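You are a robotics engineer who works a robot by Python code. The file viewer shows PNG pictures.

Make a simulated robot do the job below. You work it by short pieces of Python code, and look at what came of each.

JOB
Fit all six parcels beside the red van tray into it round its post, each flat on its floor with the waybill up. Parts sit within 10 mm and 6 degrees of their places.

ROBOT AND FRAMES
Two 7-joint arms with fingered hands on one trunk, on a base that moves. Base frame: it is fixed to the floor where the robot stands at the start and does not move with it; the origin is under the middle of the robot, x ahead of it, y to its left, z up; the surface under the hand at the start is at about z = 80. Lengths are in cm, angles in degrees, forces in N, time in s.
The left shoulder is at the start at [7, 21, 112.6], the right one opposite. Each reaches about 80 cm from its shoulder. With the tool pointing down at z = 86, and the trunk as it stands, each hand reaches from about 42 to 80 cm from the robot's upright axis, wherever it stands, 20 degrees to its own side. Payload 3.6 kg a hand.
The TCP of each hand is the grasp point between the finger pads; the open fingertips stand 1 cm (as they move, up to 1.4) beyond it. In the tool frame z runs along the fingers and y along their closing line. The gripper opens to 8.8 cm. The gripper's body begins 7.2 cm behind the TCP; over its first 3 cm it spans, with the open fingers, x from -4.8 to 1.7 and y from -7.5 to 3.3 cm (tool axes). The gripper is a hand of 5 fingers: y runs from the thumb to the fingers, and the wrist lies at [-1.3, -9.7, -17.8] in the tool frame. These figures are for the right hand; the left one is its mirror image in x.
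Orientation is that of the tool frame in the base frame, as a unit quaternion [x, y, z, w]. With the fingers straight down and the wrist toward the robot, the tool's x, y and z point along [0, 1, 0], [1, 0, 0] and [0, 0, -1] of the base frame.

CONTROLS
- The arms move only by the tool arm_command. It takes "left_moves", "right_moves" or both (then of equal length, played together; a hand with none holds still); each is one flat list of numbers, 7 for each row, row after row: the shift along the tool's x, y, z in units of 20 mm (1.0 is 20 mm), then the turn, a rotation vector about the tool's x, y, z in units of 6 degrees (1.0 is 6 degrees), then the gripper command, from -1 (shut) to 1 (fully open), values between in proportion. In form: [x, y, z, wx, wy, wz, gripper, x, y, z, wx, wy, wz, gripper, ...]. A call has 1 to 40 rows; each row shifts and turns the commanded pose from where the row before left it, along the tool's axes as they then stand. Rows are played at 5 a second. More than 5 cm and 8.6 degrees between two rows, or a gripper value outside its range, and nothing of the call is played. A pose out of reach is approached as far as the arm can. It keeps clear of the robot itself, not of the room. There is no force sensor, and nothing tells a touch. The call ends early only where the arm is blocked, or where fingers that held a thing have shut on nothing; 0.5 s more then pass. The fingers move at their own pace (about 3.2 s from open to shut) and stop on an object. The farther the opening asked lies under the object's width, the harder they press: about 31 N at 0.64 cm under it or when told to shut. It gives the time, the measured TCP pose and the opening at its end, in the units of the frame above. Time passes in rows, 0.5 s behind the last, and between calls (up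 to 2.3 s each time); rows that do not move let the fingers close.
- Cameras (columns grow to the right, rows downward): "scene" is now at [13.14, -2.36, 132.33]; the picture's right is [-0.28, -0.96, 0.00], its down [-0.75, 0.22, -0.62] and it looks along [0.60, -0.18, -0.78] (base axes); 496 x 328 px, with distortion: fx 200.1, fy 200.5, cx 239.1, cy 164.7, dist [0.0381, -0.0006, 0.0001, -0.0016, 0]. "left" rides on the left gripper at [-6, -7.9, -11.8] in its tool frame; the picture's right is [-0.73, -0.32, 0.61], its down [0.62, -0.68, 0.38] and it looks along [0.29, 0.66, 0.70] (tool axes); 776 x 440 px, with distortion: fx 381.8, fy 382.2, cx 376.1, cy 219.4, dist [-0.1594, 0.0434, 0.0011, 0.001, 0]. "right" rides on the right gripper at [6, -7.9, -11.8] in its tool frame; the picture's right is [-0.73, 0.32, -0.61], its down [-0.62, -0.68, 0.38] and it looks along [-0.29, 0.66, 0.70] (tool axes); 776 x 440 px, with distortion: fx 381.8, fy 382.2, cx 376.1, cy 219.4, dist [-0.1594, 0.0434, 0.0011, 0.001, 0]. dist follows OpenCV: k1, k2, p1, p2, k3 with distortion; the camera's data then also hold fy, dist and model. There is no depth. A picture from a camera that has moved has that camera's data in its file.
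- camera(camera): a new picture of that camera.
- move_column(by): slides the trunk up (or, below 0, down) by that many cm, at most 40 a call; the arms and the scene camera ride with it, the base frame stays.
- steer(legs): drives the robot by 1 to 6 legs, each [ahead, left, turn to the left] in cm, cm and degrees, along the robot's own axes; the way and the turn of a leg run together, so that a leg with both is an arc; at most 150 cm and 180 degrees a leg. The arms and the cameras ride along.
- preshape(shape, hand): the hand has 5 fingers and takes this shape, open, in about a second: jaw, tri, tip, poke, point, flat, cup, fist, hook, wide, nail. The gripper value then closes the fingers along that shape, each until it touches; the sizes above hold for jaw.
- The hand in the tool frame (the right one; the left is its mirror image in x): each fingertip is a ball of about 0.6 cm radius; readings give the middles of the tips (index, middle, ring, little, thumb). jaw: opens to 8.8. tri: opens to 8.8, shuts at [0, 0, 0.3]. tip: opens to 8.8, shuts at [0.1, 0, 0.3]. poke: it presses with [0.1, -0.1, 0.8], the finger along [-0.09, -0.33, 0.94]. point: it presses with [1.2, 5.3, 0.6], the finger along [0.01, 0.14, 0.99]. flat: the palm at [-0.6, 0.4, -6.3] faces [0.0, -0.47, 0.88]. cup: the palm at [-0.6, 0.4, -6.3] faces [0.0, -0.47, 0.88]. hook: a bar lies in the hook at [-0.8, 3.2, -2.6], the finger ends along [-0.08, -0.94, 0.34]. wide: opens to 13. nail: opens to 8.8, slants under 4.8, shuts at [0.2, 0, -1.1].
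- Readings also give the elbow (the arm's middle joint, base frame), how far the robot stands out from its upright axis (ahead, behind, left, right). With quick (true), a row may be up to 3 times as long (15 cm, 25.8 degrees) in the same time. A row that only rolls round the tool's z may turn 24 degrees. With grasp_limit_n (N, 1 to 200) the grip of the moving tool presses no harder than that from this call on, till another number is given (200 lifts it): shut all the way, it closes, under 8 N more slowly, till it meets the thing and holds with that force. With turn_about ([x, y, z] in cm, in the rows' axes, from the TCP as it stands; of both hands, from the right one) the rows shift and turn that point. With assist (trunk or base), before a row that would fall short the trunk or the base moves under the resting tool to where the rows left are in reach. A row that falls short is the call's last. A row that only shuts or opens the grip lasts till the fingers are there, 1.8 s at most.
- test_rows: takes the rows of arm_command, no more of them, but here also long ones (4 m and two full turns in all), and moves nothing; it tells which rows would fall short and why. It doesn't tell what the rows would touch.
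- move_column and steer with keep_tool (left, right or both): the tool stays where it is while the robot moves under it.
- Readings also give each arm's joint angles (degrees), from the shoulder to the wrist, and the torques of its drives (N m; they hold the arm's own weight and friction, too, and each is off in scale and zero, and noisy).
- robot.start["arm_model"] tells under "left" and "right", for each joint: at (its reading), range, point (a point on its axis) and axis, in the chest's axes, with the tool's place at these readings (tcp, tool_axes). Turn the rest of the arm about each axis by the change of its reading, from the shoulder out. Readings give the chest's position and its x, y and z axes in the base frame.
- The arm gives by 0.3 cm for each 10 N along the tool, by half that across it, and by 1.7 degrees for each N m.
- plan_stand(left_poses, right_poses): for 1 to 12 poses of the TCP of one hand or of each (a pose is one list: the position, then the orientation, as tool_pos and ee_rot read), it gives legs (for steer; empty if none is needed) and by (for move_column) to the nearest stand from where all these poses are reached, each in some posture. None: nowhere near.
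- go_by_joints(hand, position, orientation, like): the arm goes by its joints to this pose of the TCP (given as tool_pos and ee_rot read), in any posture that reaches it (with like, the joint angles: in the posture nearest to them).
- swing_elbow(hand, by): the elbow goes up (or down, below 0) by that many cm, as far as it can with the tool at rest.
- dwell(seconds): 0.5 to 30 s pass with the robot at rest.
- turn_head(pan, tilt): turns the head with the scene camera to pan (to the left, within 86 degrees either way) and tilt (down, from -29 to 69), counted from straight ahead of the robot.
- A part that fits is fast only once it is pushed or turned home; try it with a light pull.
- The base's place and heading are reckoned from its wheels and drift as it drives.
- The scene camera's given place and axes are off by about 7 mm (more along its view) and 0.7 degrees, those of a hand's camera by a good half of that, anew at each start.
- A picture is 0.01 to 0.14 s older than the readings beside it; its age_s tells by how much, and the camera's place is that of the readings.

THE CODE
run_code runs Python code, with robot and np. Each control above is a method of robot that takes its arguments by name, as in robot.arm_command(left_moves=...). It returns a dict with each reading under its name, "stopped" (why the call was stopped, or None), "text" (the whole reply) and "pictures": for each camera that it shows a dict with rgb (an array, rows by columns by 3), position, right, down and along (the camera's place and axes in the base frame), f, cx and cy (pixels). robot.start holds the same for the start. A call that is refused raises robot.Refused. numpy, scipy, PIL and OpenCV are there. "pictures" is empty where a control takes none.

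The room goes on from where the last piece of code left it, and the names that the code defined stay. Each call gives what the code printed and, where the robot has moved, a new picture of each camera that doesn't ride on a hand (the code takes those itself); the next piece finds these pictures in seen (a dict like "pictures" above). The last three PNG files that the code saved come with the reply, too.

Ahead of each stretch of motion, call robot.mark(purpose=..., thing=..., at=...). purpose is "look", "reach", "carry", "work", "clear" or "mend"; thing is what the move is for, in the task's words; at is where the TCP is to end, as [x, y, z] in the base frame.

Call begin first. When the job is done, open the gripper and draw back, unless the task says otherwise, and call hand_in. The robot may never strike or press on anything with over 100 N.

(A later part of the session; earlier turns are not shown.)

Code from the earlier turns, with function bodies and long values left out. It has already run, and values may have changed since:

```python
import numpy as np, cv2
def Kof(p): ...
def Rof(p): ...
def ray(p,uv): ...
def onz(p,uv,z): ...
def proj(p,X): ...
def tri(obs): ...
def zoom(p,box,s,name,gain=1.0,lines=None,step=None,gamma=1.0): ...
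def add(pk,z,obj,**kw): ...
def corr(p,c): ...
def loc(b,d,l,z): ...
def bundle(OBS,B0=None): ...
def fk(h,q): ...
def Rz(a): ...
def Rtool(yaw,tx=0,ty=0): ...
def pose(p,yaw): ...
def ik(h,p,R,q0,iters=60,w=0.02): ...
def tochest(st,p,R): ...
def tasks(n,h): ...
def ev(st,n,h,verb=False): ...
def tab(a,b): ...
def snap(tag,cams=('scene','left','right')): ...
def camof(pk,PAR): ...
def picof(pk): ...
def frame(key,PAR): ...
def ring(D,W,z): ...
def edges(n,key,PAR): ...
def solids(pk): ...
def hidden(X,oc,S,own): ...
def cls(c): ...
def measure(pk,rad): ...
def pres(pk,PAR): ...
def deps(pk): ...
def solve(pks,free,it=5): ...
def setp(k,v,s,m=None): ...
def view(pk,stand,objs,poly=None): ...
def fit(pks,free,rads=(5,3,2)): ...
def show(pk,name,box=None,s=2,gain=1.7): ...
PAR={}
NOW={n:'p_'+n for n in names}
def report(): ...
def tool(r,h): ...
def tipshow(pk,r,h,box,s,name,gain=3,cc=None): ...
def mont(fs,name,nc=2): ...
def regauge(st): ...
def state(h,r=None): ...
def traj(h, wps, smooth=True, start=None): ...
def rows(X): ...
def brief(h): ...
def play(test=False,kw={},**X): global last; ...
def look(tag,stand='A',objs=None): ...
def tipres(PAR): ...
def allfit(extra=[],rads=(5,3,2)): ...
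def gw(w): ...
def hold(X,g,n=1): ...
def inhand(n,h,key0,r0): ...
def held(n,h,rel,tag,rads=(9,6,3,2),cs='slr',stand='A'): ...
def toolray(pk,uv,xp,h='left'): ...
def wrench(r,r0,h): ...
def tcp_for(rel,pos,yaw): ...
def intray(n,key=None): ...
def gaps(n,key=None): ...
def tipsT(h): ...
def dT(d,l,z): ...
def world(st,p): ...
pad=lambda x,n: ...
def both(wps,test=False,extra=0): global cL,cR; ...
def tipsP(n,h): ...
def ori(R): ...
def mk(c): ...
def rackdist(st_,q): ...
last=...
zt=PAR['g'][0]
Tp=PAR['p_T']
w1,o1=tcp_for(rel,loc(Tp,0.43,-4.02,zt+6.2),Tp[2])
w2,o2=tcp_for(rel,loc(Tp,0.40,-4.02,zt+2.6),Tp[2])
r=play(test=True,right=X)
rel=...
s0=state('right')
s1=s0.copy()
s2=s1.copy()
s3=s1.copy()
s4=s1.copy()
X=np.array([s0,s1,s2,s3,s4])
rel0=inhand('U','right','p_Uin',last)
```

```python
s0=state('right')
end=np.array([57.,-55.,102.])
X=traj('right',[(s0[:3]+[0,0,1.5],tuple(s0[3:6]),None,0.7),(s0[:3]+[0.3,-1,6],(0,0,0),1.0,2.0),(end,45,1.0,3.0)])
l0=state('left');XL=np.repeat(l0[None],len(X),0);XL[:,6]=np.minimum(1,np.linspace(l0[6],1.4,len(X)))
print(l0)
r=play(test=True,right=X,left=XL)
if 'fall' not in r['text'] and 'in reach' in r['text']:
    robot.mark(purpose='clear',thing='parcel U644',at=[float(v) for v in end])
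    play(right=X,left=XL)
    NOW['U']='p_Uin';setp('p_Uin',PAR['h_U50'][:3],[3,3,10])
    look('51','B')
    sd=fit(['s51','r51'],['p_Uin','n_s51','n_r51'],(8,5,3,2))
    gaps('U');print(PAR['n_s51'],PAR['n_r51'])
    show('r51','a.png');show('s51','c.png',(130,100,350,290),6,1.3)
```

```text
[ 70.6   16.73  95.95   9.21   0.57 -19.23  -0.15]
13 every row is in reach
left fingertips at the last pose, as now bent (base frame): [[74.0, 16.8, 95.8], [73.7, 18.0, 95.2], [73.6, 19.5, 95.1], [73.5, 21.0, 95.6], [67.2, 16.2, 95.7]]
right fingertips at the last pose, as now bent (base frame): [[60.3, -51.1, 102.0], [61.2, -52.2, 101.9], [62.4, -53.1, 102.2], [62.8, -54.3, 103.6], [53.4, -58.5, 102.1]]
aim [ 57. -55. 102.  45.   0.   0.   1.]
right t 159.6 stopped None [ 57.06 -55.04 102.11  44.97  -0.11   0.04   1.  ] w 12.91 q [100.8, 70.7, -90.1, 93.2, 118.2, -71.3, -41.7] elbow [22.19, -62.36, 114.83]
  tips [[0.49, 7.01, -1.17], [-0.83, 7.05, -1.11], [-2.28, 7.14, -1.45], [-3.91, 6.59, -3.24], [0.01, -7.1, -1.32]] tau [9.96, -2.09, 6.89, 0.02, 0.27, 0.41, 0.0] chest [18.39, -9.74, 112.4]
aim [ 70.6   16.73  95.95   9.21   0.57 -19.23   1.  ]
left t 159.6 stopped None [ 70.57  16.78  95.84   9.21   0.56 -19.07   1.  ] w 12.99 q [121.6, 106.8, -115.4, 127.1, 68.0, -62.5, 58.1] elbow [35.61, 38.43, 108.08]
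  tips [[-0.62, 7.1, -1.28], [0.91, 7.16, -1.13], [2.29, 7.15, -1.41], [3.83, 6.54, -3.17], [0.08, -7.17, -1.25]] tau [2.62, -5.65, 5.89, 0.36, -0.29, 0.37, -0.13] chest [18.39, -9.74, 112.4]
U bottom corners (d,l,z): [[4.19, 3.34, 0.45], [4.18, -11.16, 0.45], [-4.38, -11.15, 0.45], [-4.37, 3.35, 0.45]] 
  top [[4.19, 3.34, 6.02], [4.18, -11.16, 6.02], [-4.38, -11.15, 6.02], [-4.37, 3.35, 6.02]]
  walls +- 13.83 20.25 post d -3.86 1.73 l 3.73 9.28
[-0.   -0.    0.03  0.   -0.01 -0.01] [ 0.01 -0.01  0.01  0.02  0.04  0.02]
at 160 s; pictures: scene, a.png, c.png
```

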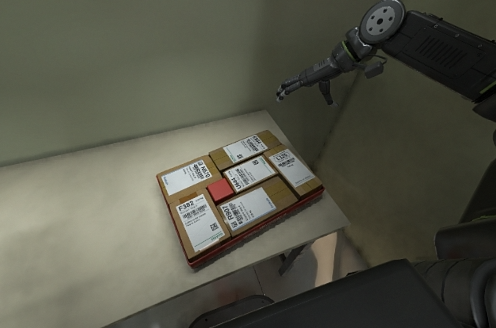

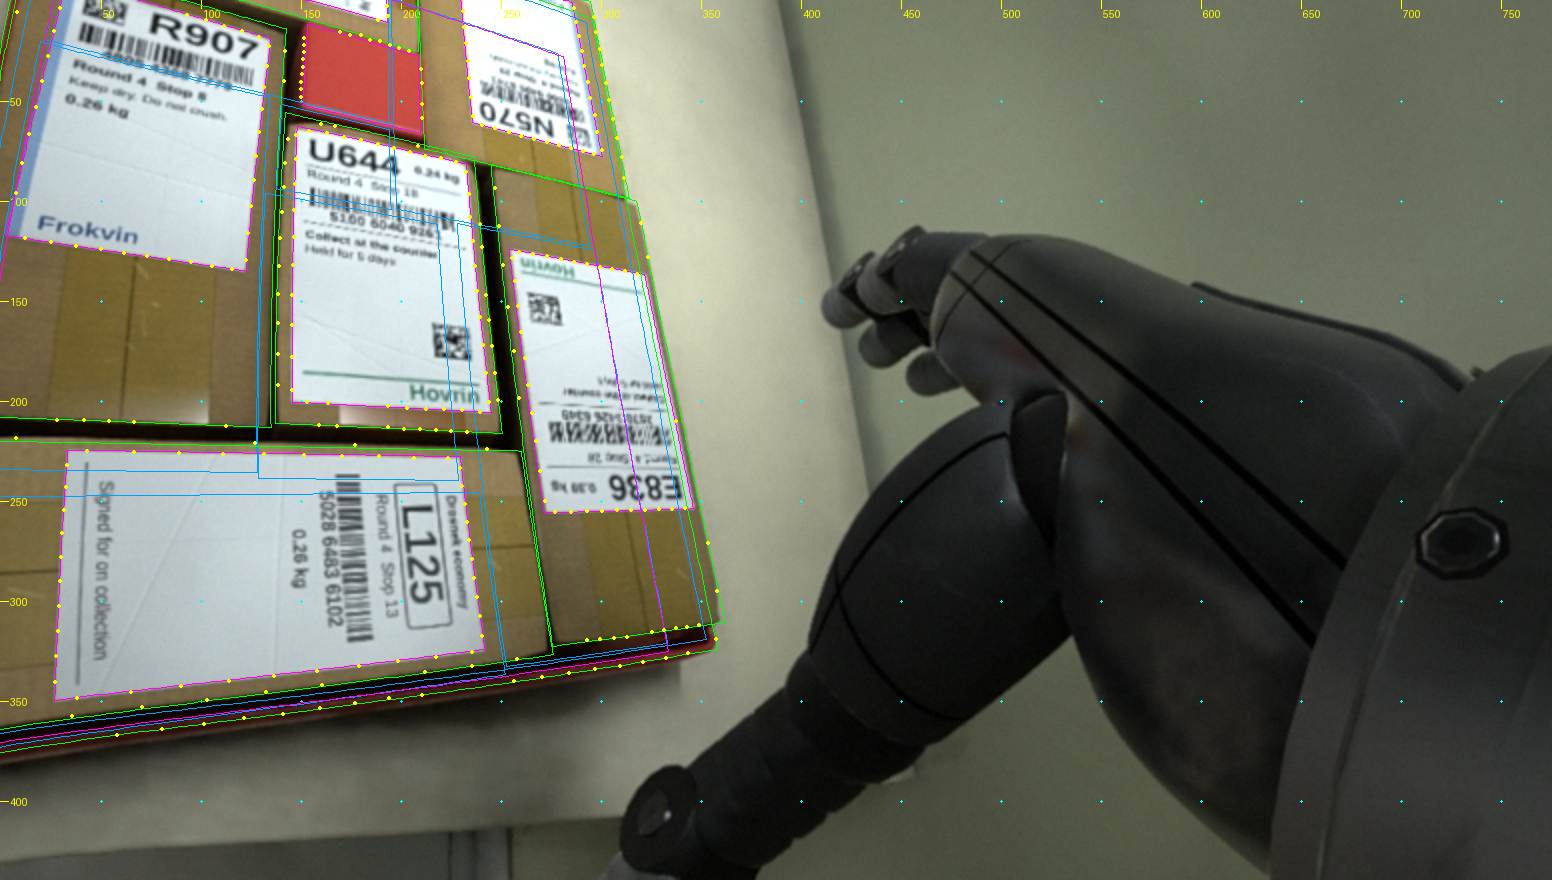

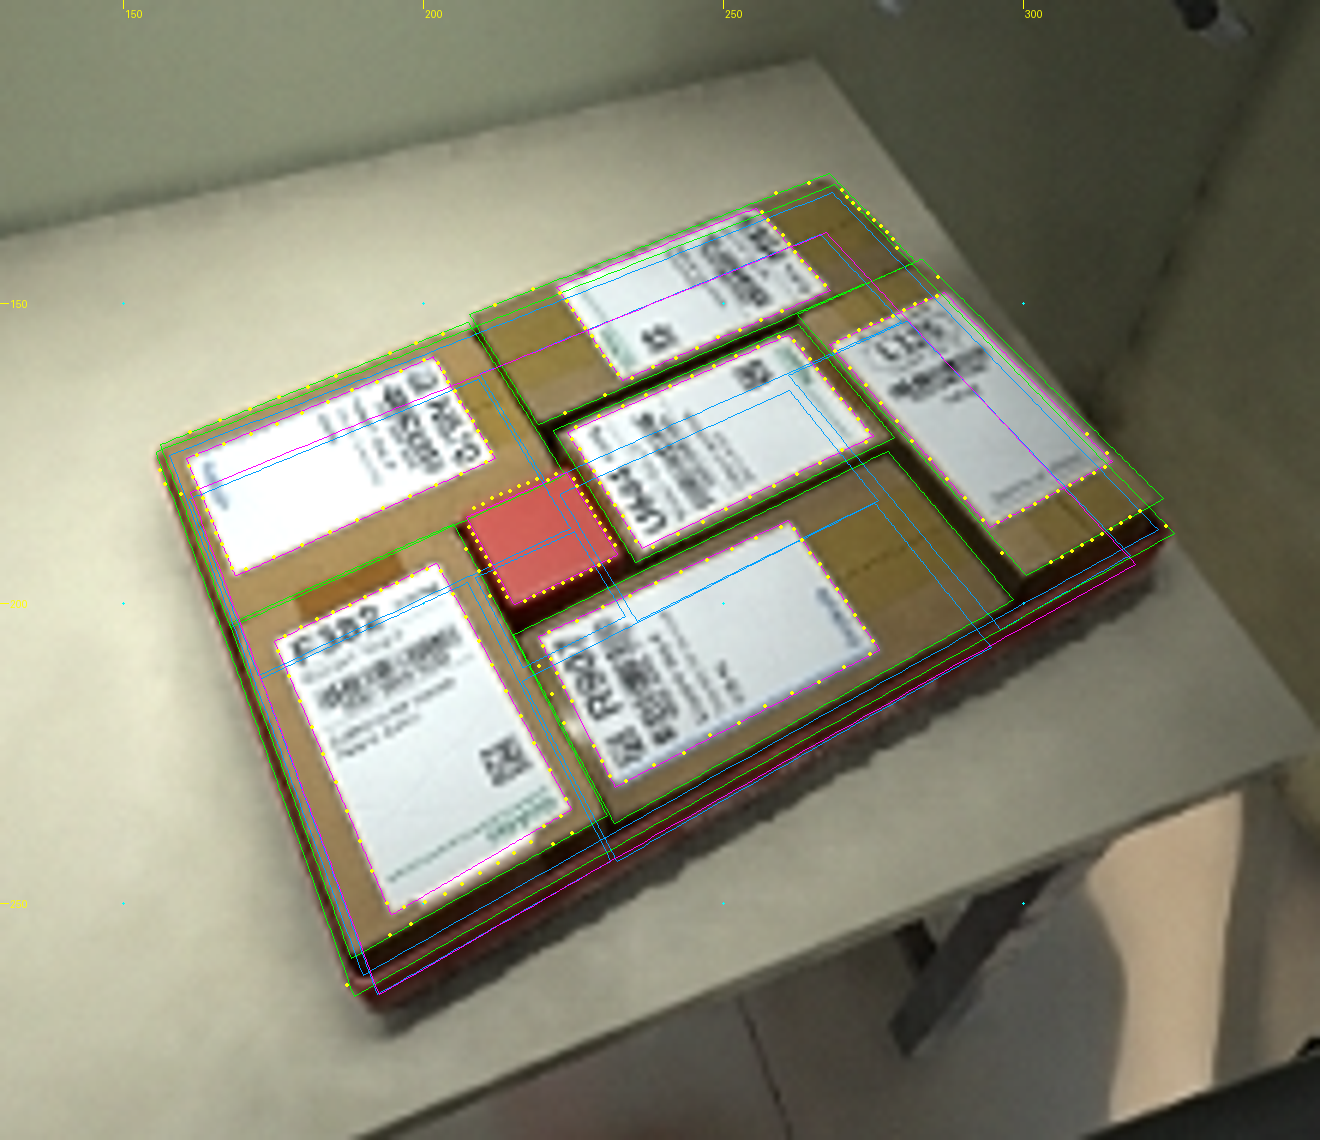

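```python
objs=dict(NOW);keys=[]
for n in 'FNERSU':
    p=PAR[NOW[n]];k='h_'+n+'52';setp(k,[p[0],p[1],p[2],zt+0.45,0,0],[1,1,4,1,4,4]);objs[n]=k;keys.append(k)
look('52','B',objs)
vs=['s52','r52','l52']
sd=fit(vs,keys+['n_'+v for v in vs],(6,4,3,2))
for n,k in zip('FNERSU',keys):
    c=intray(n,k);p=PAR[k]
    print(n,'centre d,l',c[:4,:2].mean(0).round(2),'yaw to tray',round((p[2]-Tp[2]+45)%90-45,1),'above floor',round(p[3]-zt-0.45,2),'tilt',p[4:].round(1),'sd',sd[k][3:].round(2))
show('l52','a.png')
from PIL import Image
Image.fromarray(robot.camera(camera='scene')['pictures']['scene']['rgb']).crop((130,100,350,290)).resize((1320,1140),Image.LANCZOS).save('c.png')
```

```text
F centre d,l [-5.9  15.09] yaw to tray 0.2 above floor -0.07 tilt [ 0.1 -2. ] sd [0.37 2.57 1.4 ]
N centre d,l [ 7.83 12.17] yaw to tray 0.4 above floor -0.07 tilt [ 0.2 -0. ] sd [0.17 0.71 1.37]
E centre d,l [ 9.77 -8.08] yaw to tray -0.0 above floor -0.1 tilt [-0.1  0. ] sd [0.09 0.39 0.72]
R centre d,l [-9.17 -0.65] yaw to tray 0.1 above floor -0.08 tilt [-0.1  0.1] sd [0.07 0.31 0.77]
S centre d,l [ -4.06 -16.12] yaw to tray 0.6 above floor -0.08 tilt [0.1 0.2] sd [0.07 0.61 0.73]
U centre d,l [-0.   -3.92] yaw to tray -0.2 above floor -0.07 tilt [-0.3 -0.4] sd [0.08 0.31 0.61]
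at 160 s; pictures: a.png, c.png
```

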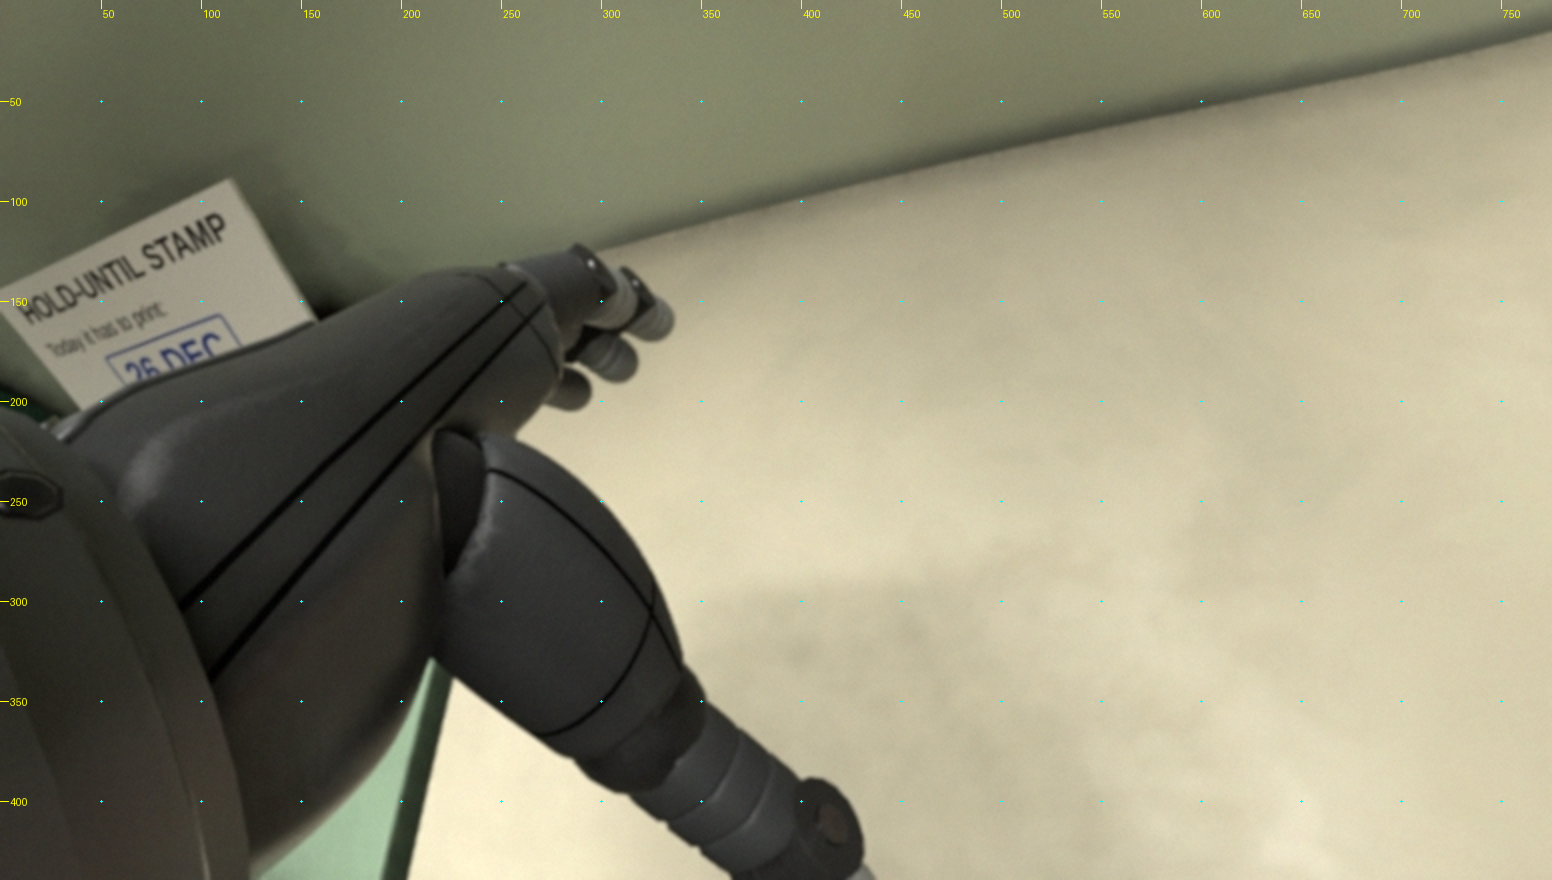

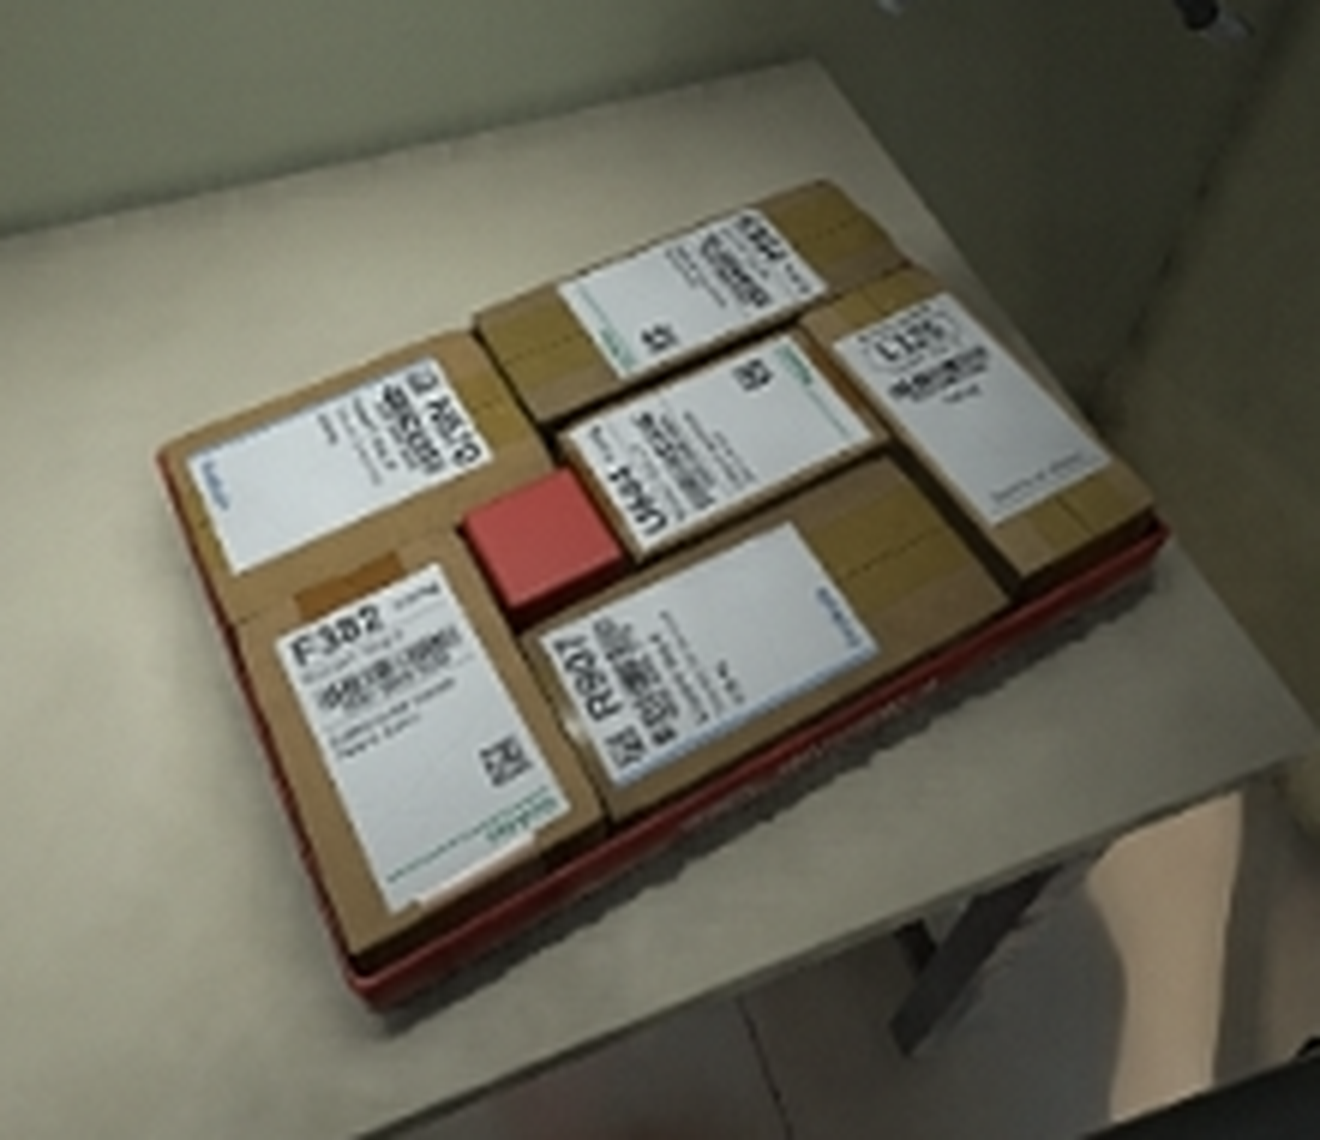

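Request:
hand_in()

```text
Handed in.
```

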